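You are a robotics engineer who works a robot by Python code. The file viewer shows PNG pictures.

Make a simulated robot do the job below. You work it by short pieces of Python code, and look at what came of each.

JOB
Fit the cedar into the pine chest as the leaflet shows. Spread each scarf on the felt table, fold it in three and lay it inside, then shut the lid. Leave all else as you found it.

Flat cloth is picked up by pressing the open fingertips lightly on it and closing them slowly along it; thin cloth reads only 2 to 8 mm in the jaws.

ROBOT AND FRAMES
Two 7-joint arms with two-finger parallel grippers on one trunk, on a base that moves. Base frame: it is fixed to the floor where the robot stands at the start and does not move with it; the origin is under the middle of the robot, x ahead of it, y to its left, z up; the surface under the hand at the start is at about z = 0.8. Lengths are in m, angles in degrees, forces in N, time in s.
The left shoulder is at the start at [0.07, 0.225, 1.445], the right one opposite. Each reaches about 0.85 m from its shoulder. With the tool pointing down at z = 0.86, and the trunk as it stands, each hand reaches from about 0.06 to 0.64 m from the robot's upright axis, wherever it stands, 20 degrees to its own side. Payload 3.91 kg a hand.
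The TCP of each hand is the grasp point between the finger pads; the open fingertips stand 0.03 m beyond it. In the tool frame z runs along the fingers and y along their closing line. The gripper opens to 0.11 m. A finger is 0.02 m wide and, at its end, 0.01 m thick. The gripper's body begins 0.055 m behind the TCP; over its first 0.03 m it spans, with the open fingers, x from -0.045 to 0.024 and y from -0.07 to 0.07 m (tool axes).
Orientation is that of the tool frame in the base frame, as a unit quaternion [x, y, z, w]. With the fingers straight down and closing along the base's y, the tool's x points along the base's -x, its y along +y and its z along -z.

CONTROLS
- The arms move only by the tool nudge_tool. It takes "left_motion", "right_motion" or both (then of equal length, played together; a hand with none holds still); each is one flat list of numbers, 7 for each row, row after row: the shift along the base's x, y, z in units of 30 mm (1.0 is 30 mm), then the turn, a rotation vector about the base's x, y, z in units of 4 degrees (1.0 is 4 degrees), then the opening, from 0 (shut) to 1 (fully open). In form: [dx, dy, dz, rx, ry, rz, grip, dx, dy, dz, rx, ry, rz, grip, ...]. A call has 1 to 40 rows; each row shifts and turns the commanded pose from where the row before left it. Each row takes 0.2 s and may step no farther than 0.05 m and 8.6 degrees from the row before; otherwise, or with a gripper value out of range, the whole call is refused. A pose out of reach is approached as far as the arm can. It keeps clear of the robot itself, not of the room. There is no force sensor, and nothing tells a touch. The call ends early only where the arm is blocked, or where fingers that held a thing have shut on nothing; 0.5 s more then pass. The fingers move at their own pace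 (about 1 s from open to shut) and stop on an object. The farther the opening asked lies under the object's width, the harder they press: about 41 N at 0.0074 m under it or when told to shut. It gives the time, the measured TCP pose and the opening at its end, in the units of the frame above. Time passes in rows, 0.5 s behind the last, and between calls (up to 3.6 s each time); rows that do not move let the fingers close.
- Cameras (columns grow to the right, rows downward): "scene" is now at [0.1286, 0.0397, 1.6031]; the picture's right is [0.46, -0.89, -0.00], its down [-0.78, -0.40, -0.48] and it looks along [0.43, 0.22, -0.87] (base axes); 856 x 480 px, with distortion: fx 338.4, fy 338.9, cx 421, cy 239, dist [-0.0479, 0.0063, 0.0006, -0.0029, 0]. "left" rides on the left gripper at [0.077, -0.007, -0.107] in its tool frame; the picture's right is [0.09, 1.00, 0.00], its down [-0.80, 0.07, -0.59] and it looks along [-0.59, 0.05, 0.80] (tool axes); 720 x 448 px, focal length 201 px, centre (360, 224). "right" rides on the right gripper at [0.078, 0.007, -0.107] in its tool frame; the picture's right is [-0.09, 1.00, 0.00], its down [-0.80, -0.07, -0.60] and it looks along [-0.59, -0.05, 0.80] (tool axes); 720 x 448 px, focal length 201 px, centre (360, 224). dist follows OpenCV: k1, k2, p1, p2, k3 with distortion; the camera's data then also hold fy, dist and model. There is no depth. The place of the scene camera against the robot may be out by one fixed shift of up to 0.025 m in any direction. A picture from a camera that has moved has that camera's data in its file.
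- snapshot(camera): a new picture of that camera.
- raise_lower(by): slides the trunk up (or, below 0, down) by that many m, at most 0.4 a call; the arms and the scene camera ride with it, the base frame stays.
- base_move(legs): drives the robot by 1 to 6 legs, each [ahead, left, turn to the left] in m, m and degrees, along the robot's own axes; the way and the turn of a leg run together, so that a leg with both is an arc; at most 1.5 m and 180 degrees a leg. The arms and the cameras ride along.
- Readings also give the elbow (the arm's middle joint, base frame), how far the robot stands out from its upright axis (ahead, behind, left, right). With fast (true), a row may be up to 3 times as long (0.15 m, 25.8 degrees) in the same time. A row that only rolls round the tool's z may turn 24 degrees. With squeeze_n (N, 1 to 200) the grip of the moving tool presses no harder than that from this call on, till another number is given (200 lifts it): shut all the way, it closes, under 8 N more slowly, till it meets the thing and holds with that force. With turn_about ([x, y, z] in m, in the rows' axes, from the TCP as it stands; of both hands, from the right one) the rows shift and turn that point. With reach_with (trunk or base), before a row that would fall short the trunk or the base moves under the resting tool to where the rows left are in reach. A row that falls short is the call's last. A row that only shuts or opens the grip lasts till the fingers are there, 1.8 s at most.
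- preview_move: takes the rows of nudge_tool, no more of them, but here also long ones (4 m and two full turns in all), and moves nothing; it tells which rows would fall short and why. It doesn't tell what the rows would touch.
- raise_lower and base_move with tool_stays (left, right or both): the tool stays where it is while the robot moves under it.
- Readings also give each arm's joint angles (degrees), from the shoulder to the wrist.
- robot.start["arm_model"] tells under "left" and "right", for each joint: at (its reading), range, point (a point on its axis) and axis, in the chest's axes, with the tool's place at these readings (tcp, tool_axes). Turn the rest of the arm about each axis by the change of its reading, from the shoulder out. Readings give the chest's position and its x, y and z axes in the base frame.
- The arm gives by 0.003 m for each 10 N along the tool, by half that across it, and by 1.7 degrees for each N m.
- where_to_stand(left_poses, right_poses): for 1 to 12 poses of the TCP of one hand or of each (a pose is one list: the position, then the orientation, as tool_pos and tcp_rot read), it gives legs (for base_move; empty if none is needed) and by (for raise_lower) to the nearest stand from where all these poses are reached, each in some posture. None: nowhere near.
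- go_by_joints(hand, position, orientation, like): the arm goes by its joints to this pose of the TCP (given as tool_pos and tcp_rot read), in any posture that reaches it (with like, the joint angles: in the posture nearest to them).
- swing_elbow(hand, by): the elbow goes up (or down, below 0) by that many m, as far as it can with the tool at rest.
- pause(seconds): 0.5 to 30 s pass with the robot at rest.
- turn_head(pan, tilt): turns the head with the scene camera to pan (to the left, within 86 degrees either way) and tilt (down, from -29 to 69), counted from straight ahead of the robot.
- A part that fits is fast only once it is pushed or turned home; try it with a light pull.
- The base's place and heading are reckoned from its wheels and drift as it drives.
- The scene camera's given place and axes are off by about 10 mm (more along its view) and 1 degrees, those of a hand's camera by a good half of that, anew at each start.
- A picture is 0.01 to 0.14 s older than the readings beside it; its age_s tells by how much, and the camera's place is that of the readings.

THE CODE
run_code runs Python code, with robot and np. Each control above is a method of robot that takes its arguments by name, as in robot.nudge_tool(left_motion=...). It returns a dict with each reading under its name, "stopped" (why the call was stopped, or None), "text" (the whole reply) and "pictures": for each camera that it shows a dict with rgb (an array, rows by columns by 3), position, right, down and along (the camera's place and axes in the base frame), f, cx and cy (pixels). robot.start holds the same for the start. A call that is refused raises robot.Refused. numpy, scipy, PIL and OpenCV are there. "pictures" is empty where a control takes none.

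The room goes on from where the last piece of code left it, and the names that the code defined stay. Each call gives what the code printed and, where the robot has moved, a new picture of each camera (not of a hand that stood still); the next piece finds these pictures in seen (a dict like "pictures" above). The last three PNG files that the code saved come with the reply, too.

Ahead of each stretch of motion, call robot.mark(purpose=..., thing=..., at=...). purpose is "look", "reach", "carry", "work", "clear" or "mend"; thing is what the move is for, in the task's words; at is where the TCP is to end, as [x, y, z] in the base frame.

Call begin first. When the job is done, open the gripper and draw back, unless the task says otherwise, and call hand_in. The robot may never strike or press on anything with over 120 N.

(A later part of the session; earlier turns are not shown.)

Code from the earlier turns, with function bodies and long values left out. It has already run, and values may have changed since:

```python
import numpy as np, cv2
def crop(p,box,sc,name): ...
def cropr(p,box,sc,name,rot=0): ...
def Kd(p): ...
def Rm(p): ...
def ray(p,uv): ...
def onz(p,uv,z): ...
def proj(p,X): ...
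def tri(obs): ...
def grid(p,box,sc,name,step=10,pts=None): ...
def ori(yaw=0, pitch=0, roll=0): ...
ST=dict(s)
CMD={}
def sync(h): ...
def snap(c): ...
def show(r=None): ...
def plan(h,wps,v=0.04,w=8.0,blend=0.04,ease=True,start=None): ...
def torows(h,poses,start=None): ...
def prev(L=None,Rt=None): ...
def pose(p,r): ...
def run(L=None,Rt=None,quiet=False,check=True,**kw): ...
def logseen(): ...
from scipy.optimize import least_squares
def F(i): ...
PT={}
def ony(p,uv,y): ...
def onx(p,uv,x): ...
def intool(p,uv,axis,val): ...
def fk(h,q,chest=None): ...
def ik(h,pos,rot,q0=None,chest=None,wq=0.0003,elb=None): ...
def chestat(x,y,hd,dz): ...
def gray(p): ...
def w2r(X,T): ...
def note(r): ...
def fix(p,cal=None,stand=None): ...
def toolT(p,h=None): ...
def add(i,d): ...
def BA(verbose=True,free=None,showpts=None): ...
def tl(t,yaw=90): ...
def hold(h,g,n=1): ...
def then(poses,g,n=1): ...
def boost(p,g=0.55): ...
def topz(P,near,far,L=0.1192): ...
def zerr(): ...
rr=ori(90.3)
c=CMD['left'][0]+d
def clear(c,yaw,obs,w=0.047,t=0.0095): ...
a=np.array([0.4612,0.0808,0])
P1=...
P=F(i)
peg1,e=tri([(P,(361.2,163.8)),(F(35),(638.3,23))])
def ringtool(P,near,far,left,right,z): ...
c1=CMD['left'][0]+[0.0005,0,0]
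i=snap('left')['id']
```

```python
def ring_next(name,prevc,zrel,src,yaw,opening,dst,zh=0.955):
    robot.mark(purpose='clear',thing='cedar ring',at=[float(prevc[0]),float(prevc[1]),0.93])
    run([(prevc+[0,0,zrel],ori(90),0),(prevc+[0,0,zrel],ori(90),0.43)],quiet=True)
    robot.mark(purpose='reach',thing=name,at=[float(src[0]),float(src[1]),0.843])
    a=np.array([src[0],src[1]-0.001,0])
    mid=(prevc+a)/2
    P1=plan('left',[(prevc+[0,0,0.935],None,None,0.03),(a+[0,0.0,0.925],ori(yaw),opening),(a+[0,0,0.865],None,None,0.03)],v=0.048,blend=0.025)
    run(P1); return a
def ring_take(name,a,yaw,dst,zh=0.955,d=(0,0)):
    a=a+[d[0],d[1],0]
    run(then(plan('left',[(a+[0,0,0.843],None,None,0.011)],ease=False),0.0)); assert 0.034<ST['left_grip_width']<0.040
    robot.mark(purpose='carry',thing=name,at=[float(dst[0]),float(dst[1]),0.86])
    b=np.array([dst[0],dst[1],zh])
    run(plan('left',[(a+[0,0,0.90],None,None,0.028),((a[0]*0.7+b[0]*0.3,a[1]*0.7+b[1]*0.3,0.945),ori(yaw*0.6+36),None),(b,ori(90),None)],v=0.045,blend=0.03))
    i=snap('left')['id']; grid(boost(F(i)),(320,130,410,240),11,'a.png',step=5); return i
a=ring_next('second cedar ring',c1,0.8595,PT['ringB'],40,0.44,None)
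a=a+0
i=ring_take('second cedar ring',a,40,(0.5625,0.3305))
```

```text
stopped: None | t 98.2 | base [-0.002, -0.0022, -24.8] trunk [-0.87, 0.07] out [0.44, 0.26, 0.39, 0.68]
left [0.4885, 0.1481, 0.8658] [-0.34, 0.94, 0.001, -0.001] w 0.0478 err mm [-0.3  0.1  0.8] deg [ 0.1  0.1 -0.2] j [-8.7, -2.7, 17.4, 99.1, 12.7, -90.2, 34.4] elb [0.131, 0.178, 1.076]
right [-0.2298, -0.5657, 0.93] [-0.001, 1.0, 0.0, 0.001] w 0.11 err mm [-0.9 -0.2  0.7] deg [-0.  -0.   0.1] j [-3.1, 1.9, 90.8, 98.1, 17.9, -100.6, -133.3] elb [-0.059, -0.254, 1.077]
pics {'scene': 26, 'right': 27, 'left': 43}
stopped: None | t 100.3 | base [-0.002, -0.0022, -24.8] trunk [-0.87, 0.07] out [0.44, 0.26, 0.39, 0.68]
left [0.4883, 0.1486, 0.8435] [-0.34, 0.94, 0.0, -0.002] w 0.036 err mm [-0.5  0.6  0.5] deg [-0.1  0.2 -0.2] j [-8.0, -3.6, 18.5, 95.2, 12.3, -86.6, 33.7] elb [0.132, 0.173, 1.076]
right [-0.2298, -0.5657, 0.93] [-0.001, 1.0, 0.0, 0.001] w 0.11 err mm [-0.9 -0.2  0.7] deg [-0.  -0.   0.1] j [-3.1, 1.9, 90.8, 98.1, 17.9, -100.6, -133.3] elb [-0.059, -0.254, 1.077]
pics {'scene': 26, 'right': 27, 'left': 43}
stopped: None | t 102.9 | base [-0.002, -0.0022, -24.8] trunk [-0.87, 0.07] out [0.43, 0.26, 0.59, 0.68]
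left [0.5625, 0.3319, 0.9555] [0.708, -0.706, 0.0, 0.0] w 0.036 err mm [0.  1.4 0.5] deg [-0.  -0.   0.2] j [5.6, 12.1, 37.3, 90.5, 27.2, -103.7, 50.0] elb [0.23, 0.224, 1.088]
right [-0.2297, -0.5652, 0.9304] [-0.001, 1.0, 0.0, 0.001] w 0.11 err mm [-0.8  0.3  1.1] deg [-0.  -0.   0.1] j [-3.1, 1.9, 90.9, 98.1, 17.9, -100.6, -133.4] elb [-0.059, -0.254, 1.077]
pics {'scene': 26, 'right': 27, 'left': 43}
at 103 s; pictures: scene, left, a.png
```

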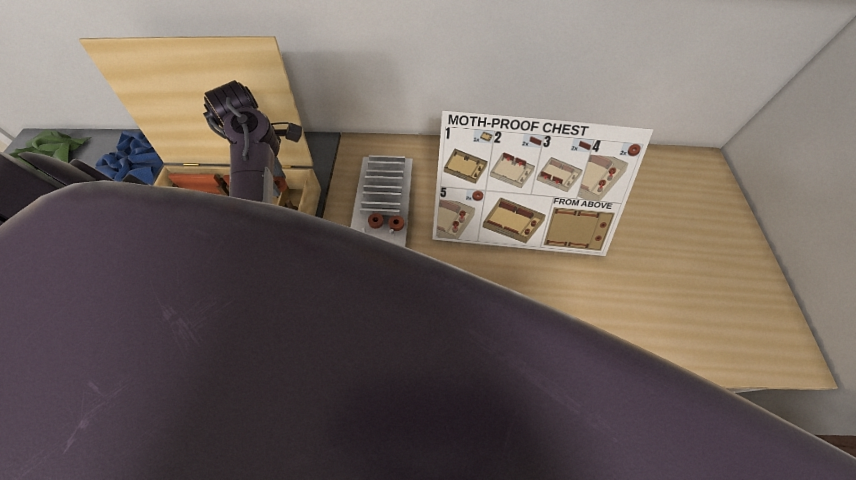

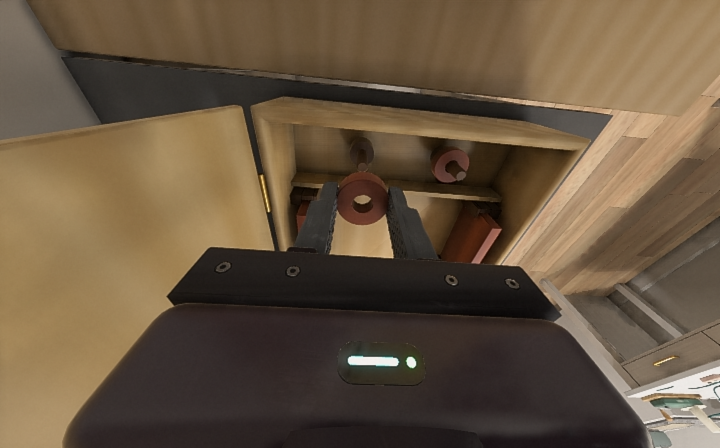

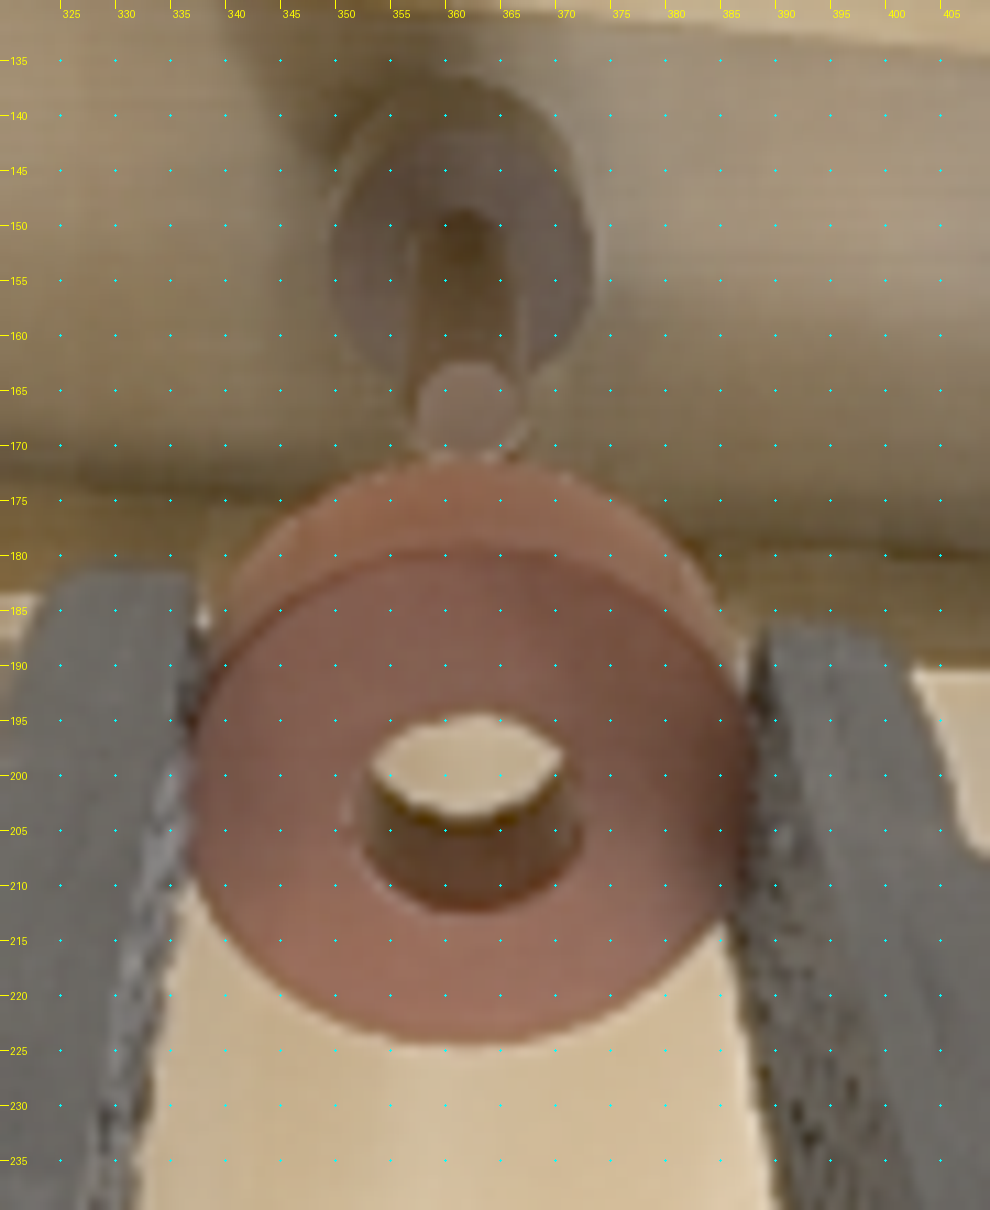

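```python
def ring_put(name,i,hole,pegpx,zseat,ztop=0.0196):
    P=F(i); tp,tr=toolT(P); H=tp+tr.apply(intool(P,hole,2,ztop)); G=onz(P,pegpx,0.8679); d=G-H; d[2]=0; print('hole',H,'peg',G,'d',d); assert np.abs(d).max()<0.005
    c=CMD['left'][0]+d+[0.0004,0,0]; c[2]=0
    robot.mark(purpose='work',thing=name,at=[float(c[0]),float(c[1]),zseat])
    run([(c+[0,0,z],ori(90),0) for z in(0.94,0.92,0.908,0.902,0.897)])
    assert zerr()<0.002
    zs=list(np.arange(0.887,zseat+0.003,-0.011))+[zseat+0.001,zseat-0.003]
    run([(c+[0,0,z],ori(90),0) for z in zs]); return c
c2=ring_put('second cedar ring onto the far peg',i,(362,203.6),(362,167),0.860)
assert ST['left_tool_pos'][2]<0.8635
a=ring_next('third cedar ring',c2,0.8595,PT['ringC']+[0,0.0005,0],32,0.40,None)
i=snap('left')['id']; P=F(i); tp,tr=toolT(P); w=ST['left_grip_width']
foot=[tp*[1,1,0]+[0,0,0.824]+tr.apply([x,sg*(w/2+t),0]) for sg in(1,-1) for t in(0,0.009) for x in(-0.01,0.01)]
grid(boost(P),(290,120,450,260),8,'a.png',step=5,pts=proj(P,foot+[PT['ringC'],PT['ringD']]))
```

```text
hole [0.5635 0.3319 0.9359] peg [0.5628 0.3311 0.8679] d [-0.0007 -0.0009  0.    ]
stopped: None | t 104.2 | base [-0.002, -0.0022, -24.8] trunk [-0.87, 0.07] out [0.43, 0.26, 0.59, 0.68]
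left [0.5626, 0.3308, 0.8976] [0.707, -0.707, 0.0, 0.001] w 0.036 err mm [0.4 1.2 0.6] deg [-0.1  0.1  0. ] j [7.5, 8.5, 40.0, 82.4, 26.6, -94.1, 47.7] elb [0.231, 0.204, 1.085]
right [-0.2295, -0.565, 0.9304] [-0.001, 1.0, 0.0, 0.001] w 0.11 err mm [-0.6  0.5  1.1] deg [-0.  -0.   0.1] j [-3.1, 1.9, 90.8, 98.1, 17.9, -100.6, -133.4] elb [-0.059, -0.254, 1.077]
pics {'scene': 26, 'right': 27, 'left': 44}
stopped: None | t 105.7 | base [-0.002, -0.0022, -24.8] trunk [-0.87, 0.07] out [0.43, 0.26, 0.58, 0.68]
left [0.562, 0.3306, 0.861] [0.707, -0.707, 0.001, 0.001] w 0.036 err mm [-0.2  1.   4. ] deg [-0.2  0.   0. ] j [9.5, 7.1, 42.5, 75.9, 25.3, -87.4, 46.6] elb [0.237, 0.194, 1.086]
right [-0.2302, -0.566, 0.9296] [-0.001, 1.0, 0.0, 0.001] w 0.11 err mm [-1.3 -0.5  0.3] deg [-0.  -0.   0.1] j [-3.1, 1.9, 90.8, 98.1, 17.9, -100.6, -133.3] elb [-0.059, -0.254, 1.077]
pics {'scene': 26, 'right': 27, 'left': 44}
stopped: None | t 109.6 | base [-0.002, -0.0022, -24.8] trunk [-0.87, 0.07] out [0.52, 0.26, 0.34, 0.68]
left [0.5425, 0.0723, 0.865] [-0.275, 0.962, 0.0, -0.001] w 0.044 err mm [-0.5  0.8  0. ] deg [-0.   0.1 -0.1] j [3.4, 0.2, 8.0, 86.4, 13.0, -89.8, 35.8] elb [0.194, 0.162, 1.077]
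right [-0.2298, -0.5658, 0.93] [-0.001, 1.0, 0.0, 0.001] w 0.11 err mm [-0.9 -0.3  0.7] deg [-0.  -0.   0.1] j [-3.1, 1.9, 90.9, 98.1, 17.8, -100.6, -133.4] elb [-0.059, -0.254, 1.077]
pics {'scene': 26, 'right': 27, 'left': 44}
at 110 s; pictures: scene, left, a.png
```

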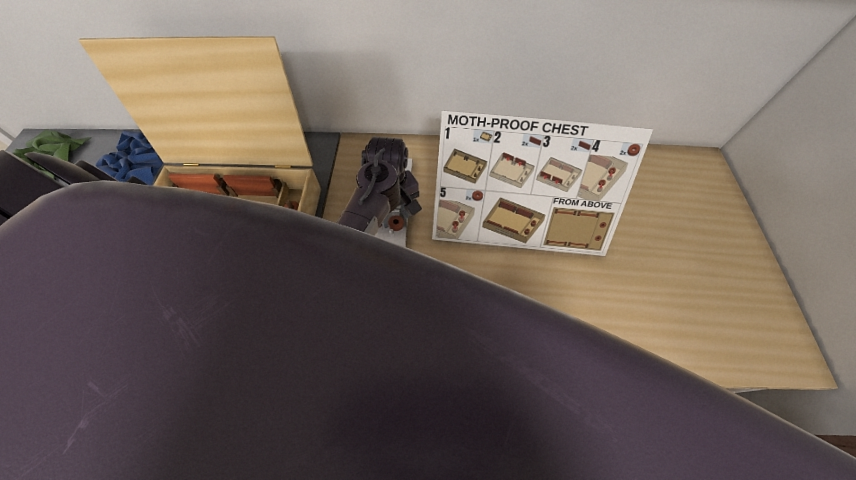

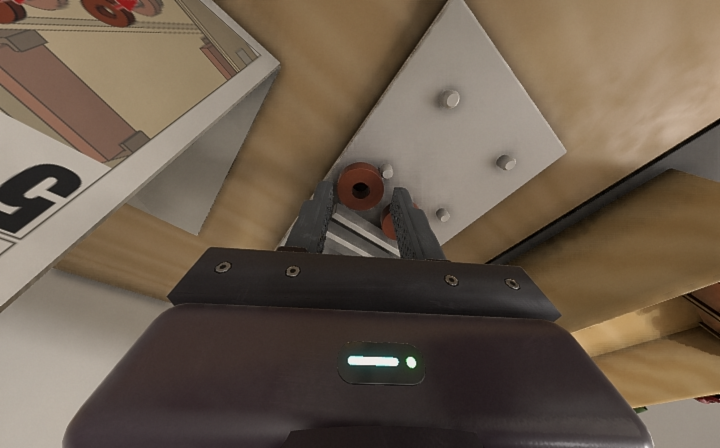

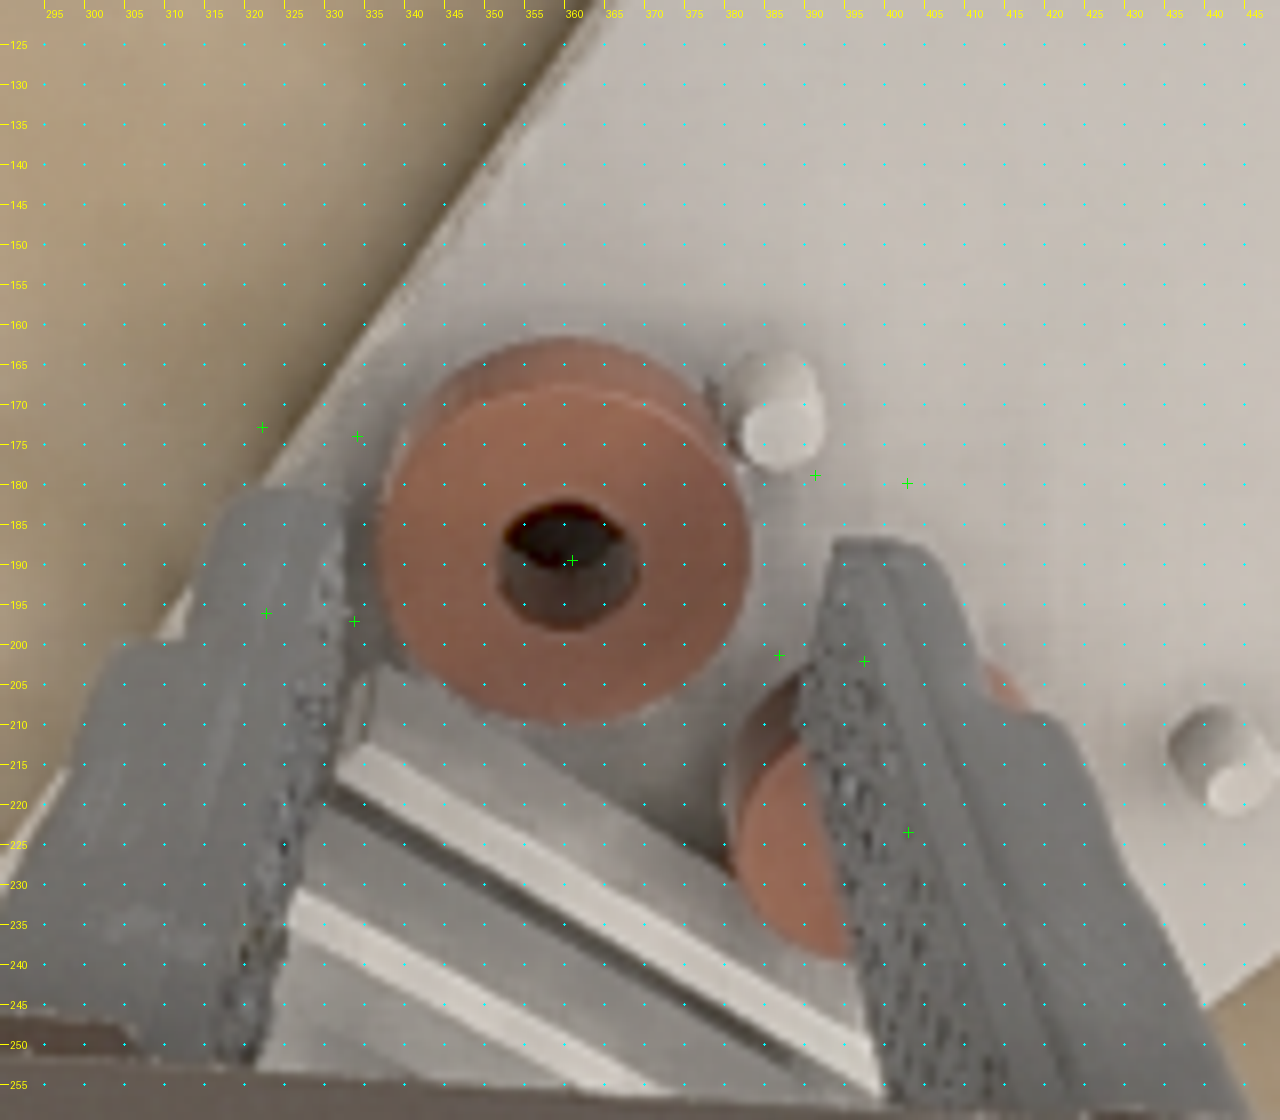

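```python
C=onz(P,(360.3,190.3),0.8245); pin=onz(P,(387.2,173.8),0.820); print(C,pin,'pin r',np.linalg.norm(onz(P,(382,173.8),0.82)-onz(P,(392.4,173.8),0.82))/2)
De=[onz(P,uv,0.8245) for uv in[(382,225),(385,217),(390,212),(395,239),(385,235),(412,202.5),(418,208)]]
so=least_squares(lambda c:[np.linalg.norm(e[:2]-c)-0.019 for e in De],PT['ringD'][:2]); D=so.x; print('D',D,so.fun)
rail=[onz(P,uv,0.81) for uv in[(337,202.5),(381,229)]]; print(rail)
def clear2(yaw,sh,off,w):
    u=np.array([-np.sin(np.radians(yaw)),np.cos(np.radians(yaw))]); n=np.array([u[1],-u[0]]); m=[]
    c=C[:2]+n*sh+u*off
    pts=np.array([c+sg*u*(w/2+a)+n*b for sg in(1,-1) for a in np.linspace(0,0.009,4) for b in np.linspace(-0.01,0.01,11)])
    k=pts[:,1]>0.062
    return min((np.linalg.norm(pts-C[:2],axis=1)-0.019).min(),(np.linalg.norm(pts-D,axis=1)-0.019).min(),(np.linalg.norm(pts-pin[:2],axis=1)-0.0043).min(),0.570-pts[k,0].max()),c
best=sorted([(clear2(y,sh,off,w)[0],y,sh,off,w) for y in range(-35,40,3) for sh in np.arange(-0.005,0.0051,0.001) for off in(-0.002,-0.001,0,0.001) for w in(0.044,0.046)],reverse=True)
for b in best[:8]: print(np.round(b,4),clear2(*b[1:])[1])
```

```text
[0.5444 0.0723 0.8245] [0.5222 0.0818 0.82  ] pin r 0.004058045762521114
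D [0.547 0.123] [ 0.0003 -0.0005 -0.0011  0.0006  0.0018  0.0028 -0.0001]
[array([0.573 , 0.0673, 0.81  ]), array([0.5721, 0.1196, 0.81  ])]
[ 0.0022 19.     -0.005   0.      0.044 ] [0.5397 0.0706]
[ 0.0022 19.     -0.005  -0.001   0.046 ] [0.54   0.0697]
[ 0.0021 25.     -0.004   0.001   0.046 ] [0.5403 0.0715]
[ 0.002 16.    -0.005 -0.002  0.046] [0.5401 0.069 ]
[ 0.002 16.    -0.005 -0.001  0.044] [0.5399 0.0699]
[ 0.0019 22.     -0.005   0.001   0.046 ] [0.5394 0.0713]
[ 0.0019 22.     -0.005   0.001   0.044 ] [0.5394 0.0713]
[ 0.0019 22.     -0.005   0.      0.046 ] [0.5398 0.0704]
at 110 s; pictures: none, as the robot has not moved
```

```python
robot.mark(purpose='reach',thing='third cedar ring',at=[0.540,0.072,0.843])
a=CMD['left'][0]+[-0.0027,-0.0003,0]; a[2]=0
run([(a+[0,0,0.862],ori(27),0.40),(a+[0,0,0.858],ori(24),0.40),(a+[0,0,0.853],ori(24),0.40),(a+[0,0,0.848],ori(24),0.40),(a+[0,0,0.8435],ori(24),0.40)])
assert zerr()<0.002
run(hold('left',0.0)); assert 0.034<ST['left_grip_width']<0.040
robot.mark(purpose='carry',thing='third cedar ring',at=[0.462,0.327,0.874])
b=np.array([0.4622,0.326,0.96])
run(plan('left',[(a+[0,0,0.90],None,None,0.025),((a[0]*0.7+b[0]*0.3,a[1]*0.7+b[1]*0.3,0.945),ori(50),None),(b,ori(90),None)],v=0.045,blend=0.03))
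i=snap('left')['id']; grid(boost(F(i)),(320,130,410,240),11,'a.png',step=5)
```

```text
stopped: None | t 111.1 | base [-0.002, -0.0022, -24.8] trunk [-0.87, 0.07] out [0.52, 0.26, 0.35, 0.68]
left [0.5394, 0.072, 0.8438] [-0.21, 0.978, 0.002, -0.001] w 0.044 err mm [-0.9  0.8  0.3] deg [0.2 0.2 0.2] j [3.2, -0.1, 8.7, 83.3, 9.4, -86.5, 31.1] elb [0.192, 0.162, 1.077]
right [-0.2299, -0.5657, 0.9299] [-0.001, 1.0, 0.0, 0.001] w 0.11 err mm [-1.  -0.2  0.6] deg [-0.  -0.   0.1] j [-3.1, 1.9, 90.9, 98.1, 17.8, -100.6, -133.4] elb [-0.059, -0.254, 1.077]
pics {'scene': 26, 'right': 27, 'left': 45}
stopped: None | t 112.0 | base [-0.002, -0.0022, -24.8] trunk [-0.87, 0.07] out [0.52, 0.26, 0.35, 0.68]
left [0.5398, 0.0719, 0.8435] [-0.21, 0.978, -0.002, -0.002] w 0.0367 err mm [-0.5  0.7  0. ] deg [-0.3  0.2  0.2] j [3.3, -0.4, 9.3, 83.2, 9.1, -86.4, 30.8] elb [0.192, 0.16, 1.077]
right [-0.2298, -0.5657, 0.93] [-0.001, 1.0, 0.0, 0.001] w 0.11 err mm [-0.9 -0.2  0.7] deg [-0.  -0.   0.1] j [-3.1, 1.9, 90.9, 98.1, 17.8, -100.6, -133.4] elb [-0.059, -0.254, 1.077]
pics {'scene': 26, 'right': 27, 'left': 45}
stopped: None | t 114.9 | base [-0.002, -0.0022, -24.8] trunk [-0.87, 0.07] out [0.34, 0.26, 0.54, 0.68]
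left [0.4617, 0.3275, 0.9606] [0.708, -0.706, -0.001, 0.002] w 0.0367 err mm [-0.5  1.5  0.6] deg [-0.1  0.2  0.2] j [-9.3, 1.5, 41.7, 110.7, 26.9, -106.5, 47.8] elb [0.136, 0.208, 1.078]
right [-0.2294, -0.5653, 0.9304] [-0.001, 1.0, 0.0, 0.001] w 0.11 err mm [-0.5  0.2  1.1] deg [-0.  -0.   0.1] j [-3.1, 1.9, 90.7, 98.1, 17.9, -100.6, -133.3] elb [-0.059, -0.254, 1.077]
pics {'scene': 26, 'right': 27, 'left': 45}
at 115 s; pictures: scene, left, a.png
```

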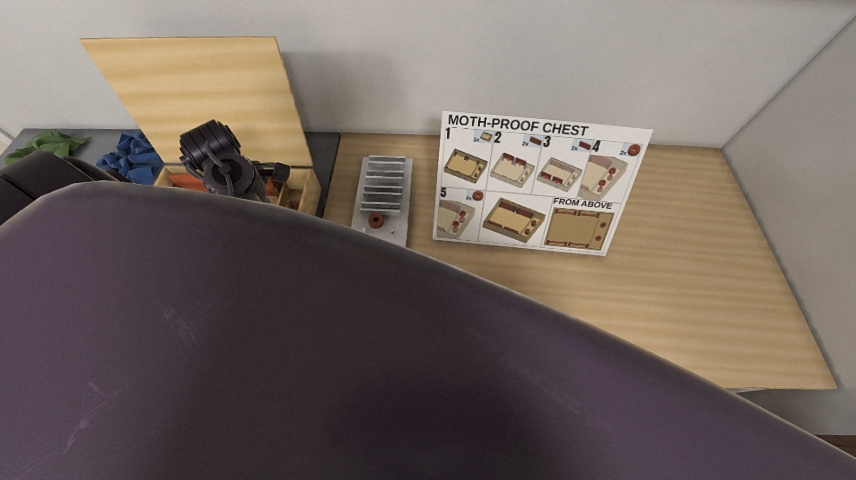

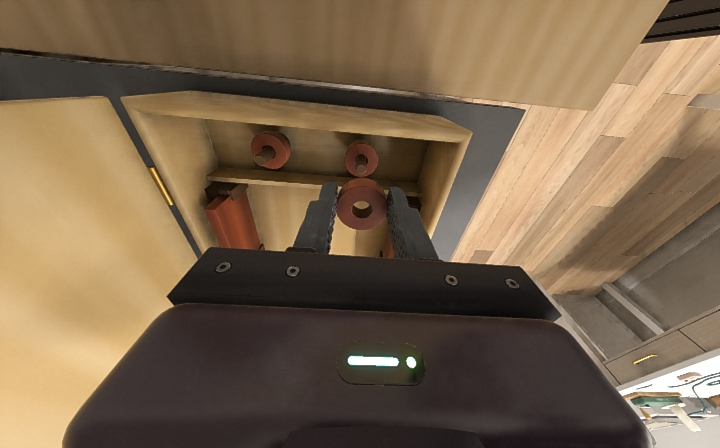

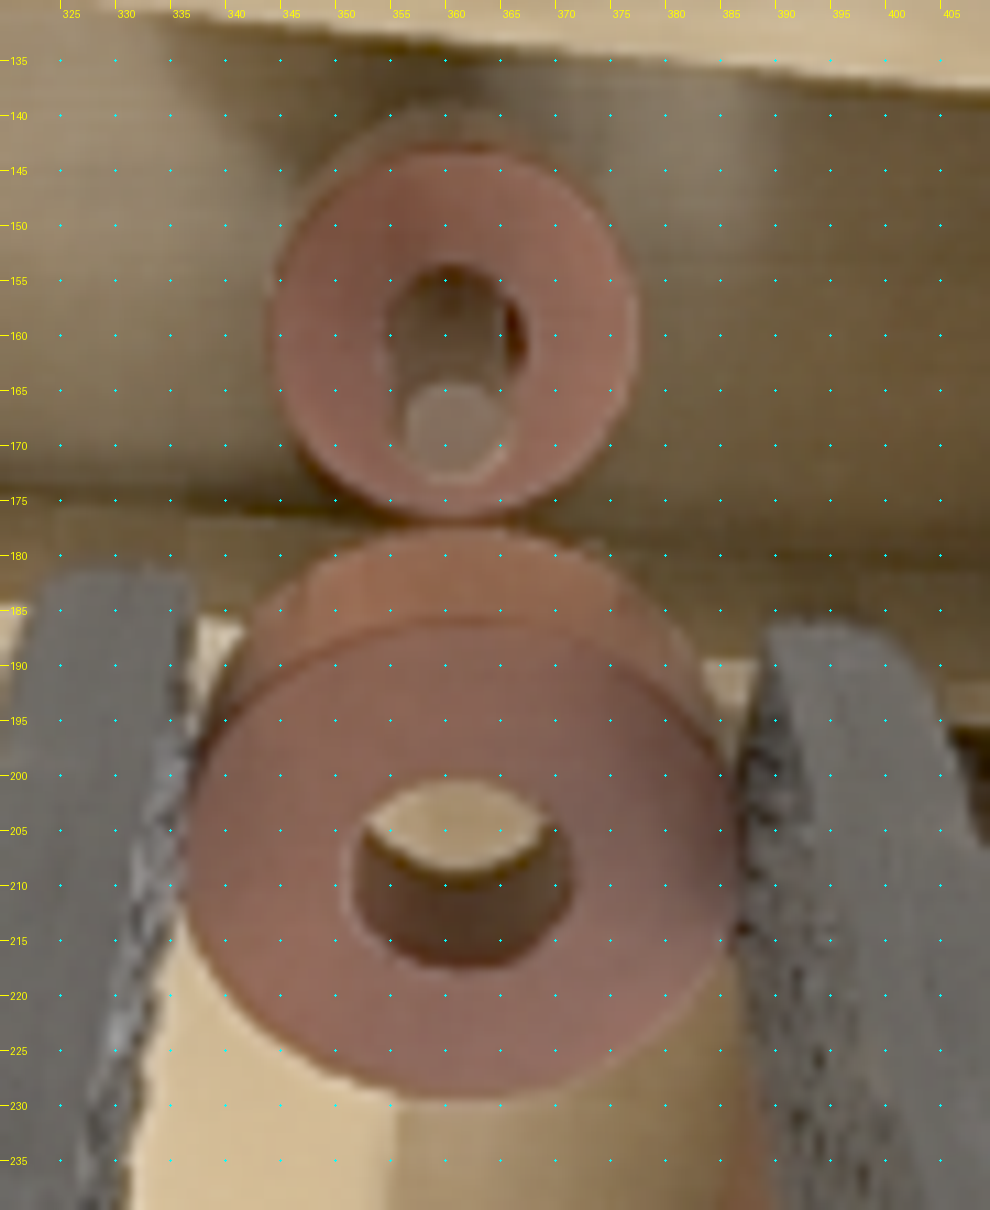

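```python
c1=ring_put('third cedar ring onto the near peg',i,(361.3,209.3),(361,169),0.8745,ztop=0.0193)
assert ST['left_tool_pos'][2]<0.878
robot.mark(purpose='clear',thing='cedar ring',at=[0.462,0.327,0.93])
run([(c1+[0,0,0.874],ori(90),0),(c1+[0,0,0.874],ori(90),0.43)],quiet=True)
robot.mark(purpose='reach',thing='fourth cedar ring',at=[0.548,0.1235,0.843])
a=np.array([0.5485,0.1227,0])
P1=plan('left',[(c1+[0,0,0.935],None,None,0.03),(a+[0,0,0.925],ori(12),0.44),(a+[0,0,0.87],ori(4),None,0.03),(a+[0,0,0.8435],None,None,0.012)],v=0.048,blend=0.025)
run(P1); assert zerr()<0.002
run(hold('left',0.0)); assert 0.034<ST['left_grip_width']<0.040
robot.mark(purpose='carry',thing='fourth cedar ring',at=[0.562,0.331,0.874])
b=np.array([0.5622,0.330,0.96])
run(plan('left',[(a+[0,0,0.90],None,None,0.028),((a[0]*0.7+b[0]*0.3,a[1]*0.7+b[1]*0.3,0.945),ori(38),None),(b,ori(90),None)],v=0.045,blend=0.03))
i=snap('left')['id']; grid(boost(F(i)),(320,130,410,240),11,'a.png',step=5)
```

```text
hole [0.4627 0.3322 0.9413] peg [0.4623 0.3307 0.8679] d [-0.0004 -0.0015  0.    ]
stopped: None | t 116.2 | base [-0.002, -0.0022, -24.8] trunk [-0.87, 0.07] out [0.34, 0.26, 0.54, 0.68]
left [0.4622, 0.3256, 0.897] [-0.707, 0.707, 0.0, -0.001] w 0.0367 err mm [-0.   1.1  0. ] deg [-0.1  0.1  0. ] j [-6.6, -3.0, 43.7, 101.8, 26.9, -95.7, 44.3] elb [0.139, 0.181, 1.076]
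right [-0.2294, -0.5654, 0.9303] [-0.001, 1.0, 0.0, 0.001] w 0.11 err mm [-0.5  0.1  1. ] deg [-0.  -0.   0.1] j [-3.1, 1.9, 90.7, 98.1, 17.9, -100.6, -133.3] elb [-0.059, -0.254, 1.077]
pics {'scene': 26, 'right': 27, 'left': 46}
stopped: None | t 117.1 | base [-0.002, -0.0022, -24.8] trunk [-0.87, 0.07] out [0.34, 0.26, 0.54, 0.68]
left [0.4619, 0.3253, 0.8753] [0.707, -0.707, 0.001, -0.002] w 0.0367 err mm [-0.3  0.8  3.8] deg [ 0.1 -0.2  0. ] j [-5.1, -4.5, 45.3, 98.3, 26.5, -91.3, 42.9] elb [0.143, 0.171, 1.076]
right [-0.2305, -0.566, 0.9296] [-0.001, 1.0, 0.0, 0.001] w 0.11 err mm [-1.6 -0.5  0.3] deg [-0.  -0.   0.1] j [-3.1, 1.9, 90.7, 98.1, 17.9, -100.6, -133.3] elb [-0.059, -0.254, 1.077]
pics {'scene': 26, 'right': 27, 'left': 46}
stopped: None | t 121.9 | base [-0.002, -0.0022, -24.8] trunk [-0.87, 0.07] out [0.49, 0.26, 0.4, 0.68]
left [0.5483, 0.1235, 0.844] [-0.035, 0.999, -0.002, -0.001] w 0.0478 err mm [-0.2  0.8  0.5] deg [-0.2  0.1  0. ] j [2.6, 0.6, 18.2, 83.8, -1.4, -86.5, 12.1] elb [0.192, 0.169, 1.077]
right [-0.2296, -0.5657, 0.9301] [-0.001, 1.0, 0.0, 0.001] w 0.11 err mm [-0.7 -0.2  0.8] deg [-0.  -0.   0.1] j [-3.1, 1.9, 90.9, 98.1, 17.8, -100.6, -133.4] elb [-0.059, -0.254, 1.077]
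pics {'scene': 26, 'right': 27, 'left': 46}
stopped: None | t 123.3 | base [-0.002, -0.0022, -24.8] trunk [-0.87, 0.07] out [0.49, 0.26, 0.4, 0.68]
left [0.5483, 0.1236, 0.8436] [-0.035, 0.999, -0.001, -0.002] w 0.0362 err mm [-0.2  0.9  0.1] deg [-0.1  0.2  0. ] j [2.7, 0.7, 18.0, 83.6, -1.3, -86.5, 12.2] elb [0.192, 0.17, 1.077]
right [-0.2298, -0.5656, 0.93] [-0.001, 1.0, 0.0, 0.001] w 0.11 err mm [-0.9 -0.1  0.7] deg [-0.  -0.   0.1] j [-3.1, 1.9, 90.9, 98.1, 17.8, -100.6, -133.4] elb [-0.059, -0.254, 1.077]
pics {'scene': 26, 'right': 27, 'left': 46}
stopped: None | t 127.0 | base [-0.002, -0.0022, -24.8] trunk [-0.87, 0.07] out [0.43, 0.26, 0.59, 0.68]
left [0.5619, 0.3314, 0.9603] [-0.706, 0.708, -0.001, -0.001] w 0.0362 err mm [-0.3  1.4  0.3] deg [-0.2  0.  -0.2] j [5.4, 12.4, 37.0, 91.2, 28.1, -104.6, 49.2] elb [0.229, 0.225, 1.088]
right [-0.2295, -0.565, 0.9305] [-0.001, 1.0, 0.0, 0.001] w 0.11 err mm [-0.6  0.5  1.2] deg [-0.  -0.   0.1] j [-3.1, 1.9, 90.8, 98.1, 17.9, -100.6, -133.4] elb [-0.059, -0.254, 1.077]
pics {'scene': 26, 'right': 27, 'left': 46}
at 127 s; pictures: scene, left, a.png
```

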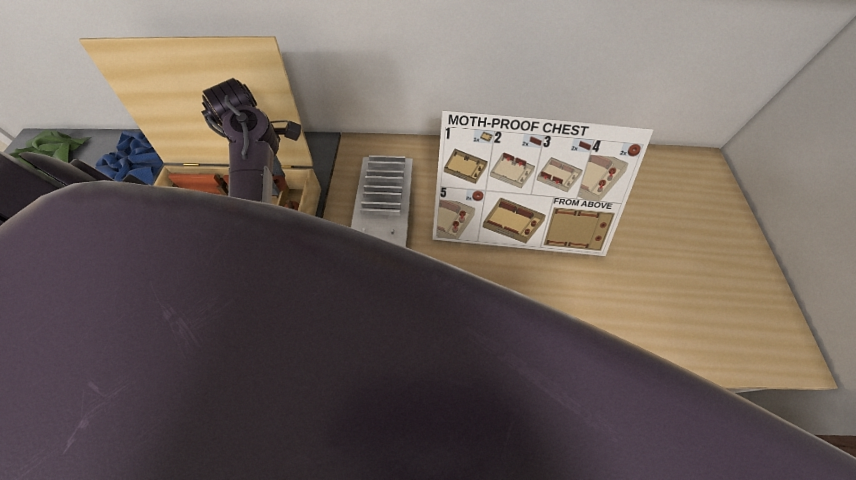

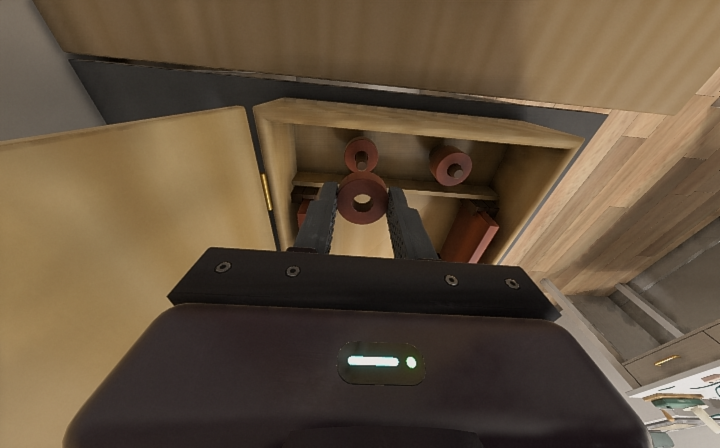

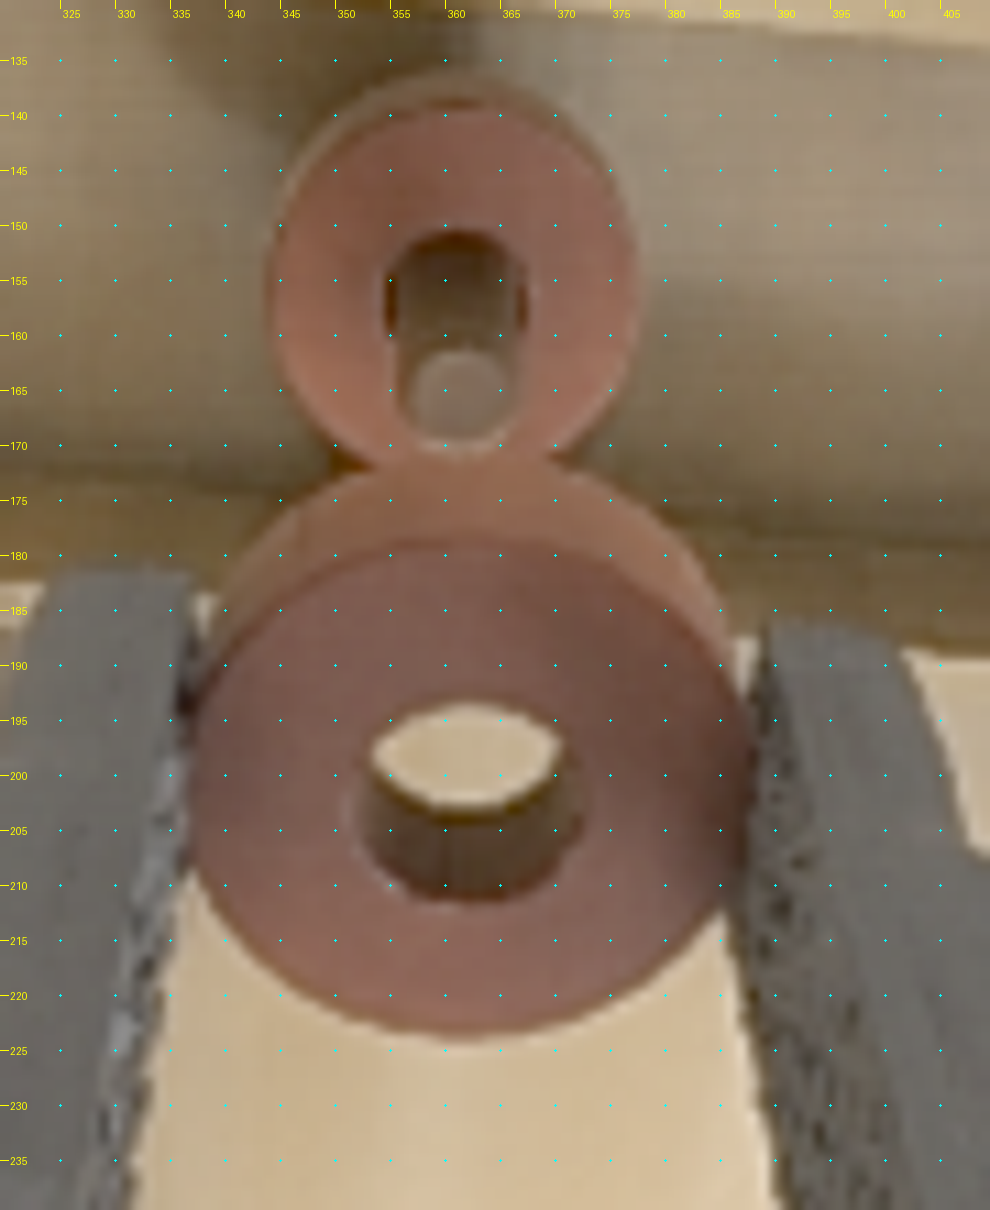

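```python
c2=ring_put('fourth cedar ring onto the far peg',i,(362.1,202.5),(361.4,166.2),0.8745,ztop=0.0194)
assert ST['left_tool_pos'][2]<0.878
robot.mark(purpose='clear',thing='cedar ring',at=[0.47,0.30,1.0])
run([(c2+[0,0,0.874],ori(90),0),(c2+[0,0,0.874],ori(90),0.43)],quiet=True)
run(plan('left',[(c2+[0,0,0.935],None,None,0.03),((0.50,0.30,1.0),ori(10),0.6)],v=0.045,blend=0.025))
# table leg and shelves, for the drive
print('leg',tri([(F(14),(525,193)),(F(17),(557,211))]))
print('strip',[onz(F(2),uv,z) for z in(0.22,0.58) for uv in[(430,93),(600,112)]])
grid(boost(F(14)),(480,160,720,330),5.5,'a.png'); grid(boost(F(17)),(480,180,720,350),5.5,'b.png')
```

```text
hole [0.563  0.3305 0.9409] peg [0.5628 0.3314 0.8679] d [-0.0002  0.001   0.    ]
stopped: None | t 129.1 | base [-0.002, -0.0022, -24.8] trunk [-0.87, 0.07] out [0.43, 0.26, 0.59, 0.68]
left [0.5623, 0.3321, 0.8982] [-0.706, 0.708, -0.001, -0.001] w 0.0362 err mm [-0.1  1.1  1.2] deg [-0.2  0.  -0.2] j [7.6, 8.6, 40.1, 82.3, 27.4, -94.1, 46.5] elb [0.232, 0.204, 1.086]
right [-0.2296, -0.5651, 0.9304] [-0.001, 1.0, 0.0, 0.001] w 0.11 err mm [-0.7  0.4  1.1] deg [-0.  -0.   0.1] j [-3.1, 1.9, 90.9, 98.1, 17.9, -100.6, -133.4] elb [-0.059, -0.254, 1.077]
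pics {'scene': 26, 'right': 27, 'left': 47}
stopped: None | t 130.1 | base [-0.002, -0.0022, -24.8] trunk [-0.87, 0.07] out [0.43, 0.26, 0.59, 0.68]
left [0.5616, 0.3322, 0.8754] [-0.706, 0.708, -0.001, 0.0] w 0.0362 err mm [-0.8  1.2  3.9] deg [-0.1 -0.1 -0.2] j [8.9, 7.6, 41.6, 78.3, 26.8, -89.9, 45.8] elb [0.235, 0.197, 1.086]
right [-0.2305, -0.5656, 0.9299] [-0.001, 1.0, 0.0, 0.001] w 0.11 err mm [-1.6 -0.1  0.6] deg [-0.  -0.   0.1] j [-3.1, 1.9, 90.8, 98.1, 17.9, -100.6, -133.4] elb [-0.059, -0.254, 1.077]
pics {'scene': 26, 'right': 27, 'left': 47}
Traceback (most recent call last):
  File "code62", line 6, in <module>
    run(plan('left',[(c2+[0,0,0.935],None,None,0.03),((0.50,0.30,1.0),ori(10),0.6)],v=0.045,blend=0.025))
    ~~~^^^^^^^^^^^^^^^^^^^^^^^^^^^^^^^^^^^^^^^^^^^^^^^^^^^^^^^^^^^^^^^^^^^^^^^^^^^^^^^^^^^^^^^^^^^^^^^^^^
  File "code8", line 15, in run
    if 'every row is in reach' not in t: raise RuntimeError('preview: '+t)
                                         ^^^^^^^^^^^^^^^^^^^^^^^^^^^^^^^^^
RuntimeError: preview: left hand would fall short: row 10, 11, 12, 13 (row 10: the arm would meet the robot's body; short by 0.009 m and 7.0 degrees; another posture of the arm reaches the last pose; with reach_with the robot looks for a place from which the rows are in reach)
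at 131 s; pictures: scene, left
```

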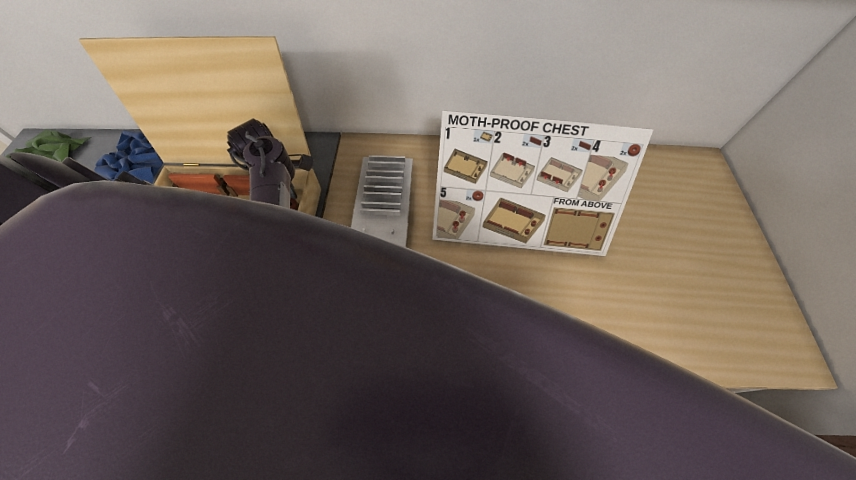

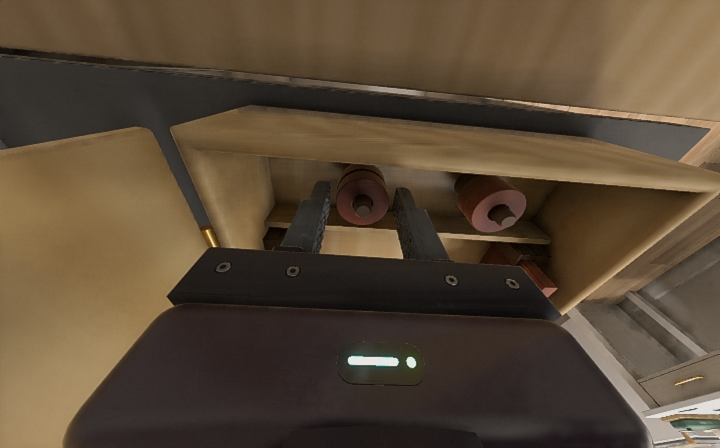

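```python
robot.mark(purpose='clear',thing='cedar ring',at=[0.562,0.331,0.944])
r=note(robot.raise_lower(by=0.07)); sync('left'); sync('right'); show(r)
for tgt,yaw in[((0.53,0.22,1.0),0),((0.55,0.2,1.0),-10),((0.55,0.25,1.0),20),((0.52,0.15,0.99),-20)]:
    print(tgt,yaw,prev(plan('left',[(tgt,ori(yaw),0.6)],v=0.045)))
print('leg',tri([(F(14),(525,193)),(F(17),(557,211))]))
print('strip',[onz(F(2),uv,z) for z in(0.22,0.58) for uv in[(430,93),(600,112)]])
grid(boost(F(14)),(480,160,720,330),5.5,'a.png'); grid(boost(F(17)),(480,180,720,350),5.5,'b.png')
```

```text
stopped: None | t 132.3 | base [-0.002, -0.0022, -24.8] trunk [-0.94, 0.0] out [0.43, 0.26, 0.59, 0.68]
left [0.5623, 0.3319, 0.944] [-0.706, 0.708, -0.001, -0.002] w 0.0473 err mm [0. 0. 0.] deg [0. 0. 0.] j [8.5, 7.4, 42.1, 78.7, 23.6, -90.0, 48.6] elb [0.233, 0.197, 1.155]
right [-0.2297, -0.5654, 0.9993] [-0.001, 1.0, 0.0, 0.001] w 0.11 err mm [0. 0. 0.] deg [0. 0. 0.] j [-3.1, 2.0, 90.8, 97.9, 18.1, -100.5, -133.7] elb [-0.059, -0.254, 1.147]
pics {'scene': 26, 'right': 27, 'left': 47}
(0.53, 0.22, 1.0) 0 left hand would fall short: row 12, 13 (row 12: the arm would meet the robot's body; short by 0.011 m and 7.0 degrees; another posture of the arm reaches the last pose; with reach_with the robot looks for a place from which the rows are in reach)
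(0.55, 0.2, 1.0) -10 left hand would fall short: row 12, 13 (row 12: the arm would meet the robot's body; short by 0.011 m and 8.0 degrees; another posture of the arm reaches the last pose; with reach_with the robot looks for a place from which the rows are in reach)
(0.55, 0.25, 1.0) 20 every row is in reach
(0.52, 0.15, 0.99) -20 left hand would fall short: row 13, 14 (row 13: the arm would meet the robot's body; short by 0.014 m and 8.0 degrees; another posture of the arm reaches the last pose; with reach_with the robot looks for a place from which the rows are in reach)
leg (array([0.1787, 0.144 , 0.2873]), [0.006034600363916091, 0.0060346003639161205])
strip [array([0.2878, 0.4395, 0.22  ]), array([0.2829, 1.1199, 0.22  ]), array([0.2756, 0.3316, 0.58  ]), array([0.2726, 0.7361, 0.58  ])]
at 132 s; pictures: scene, right, left, a.png, b.png
```

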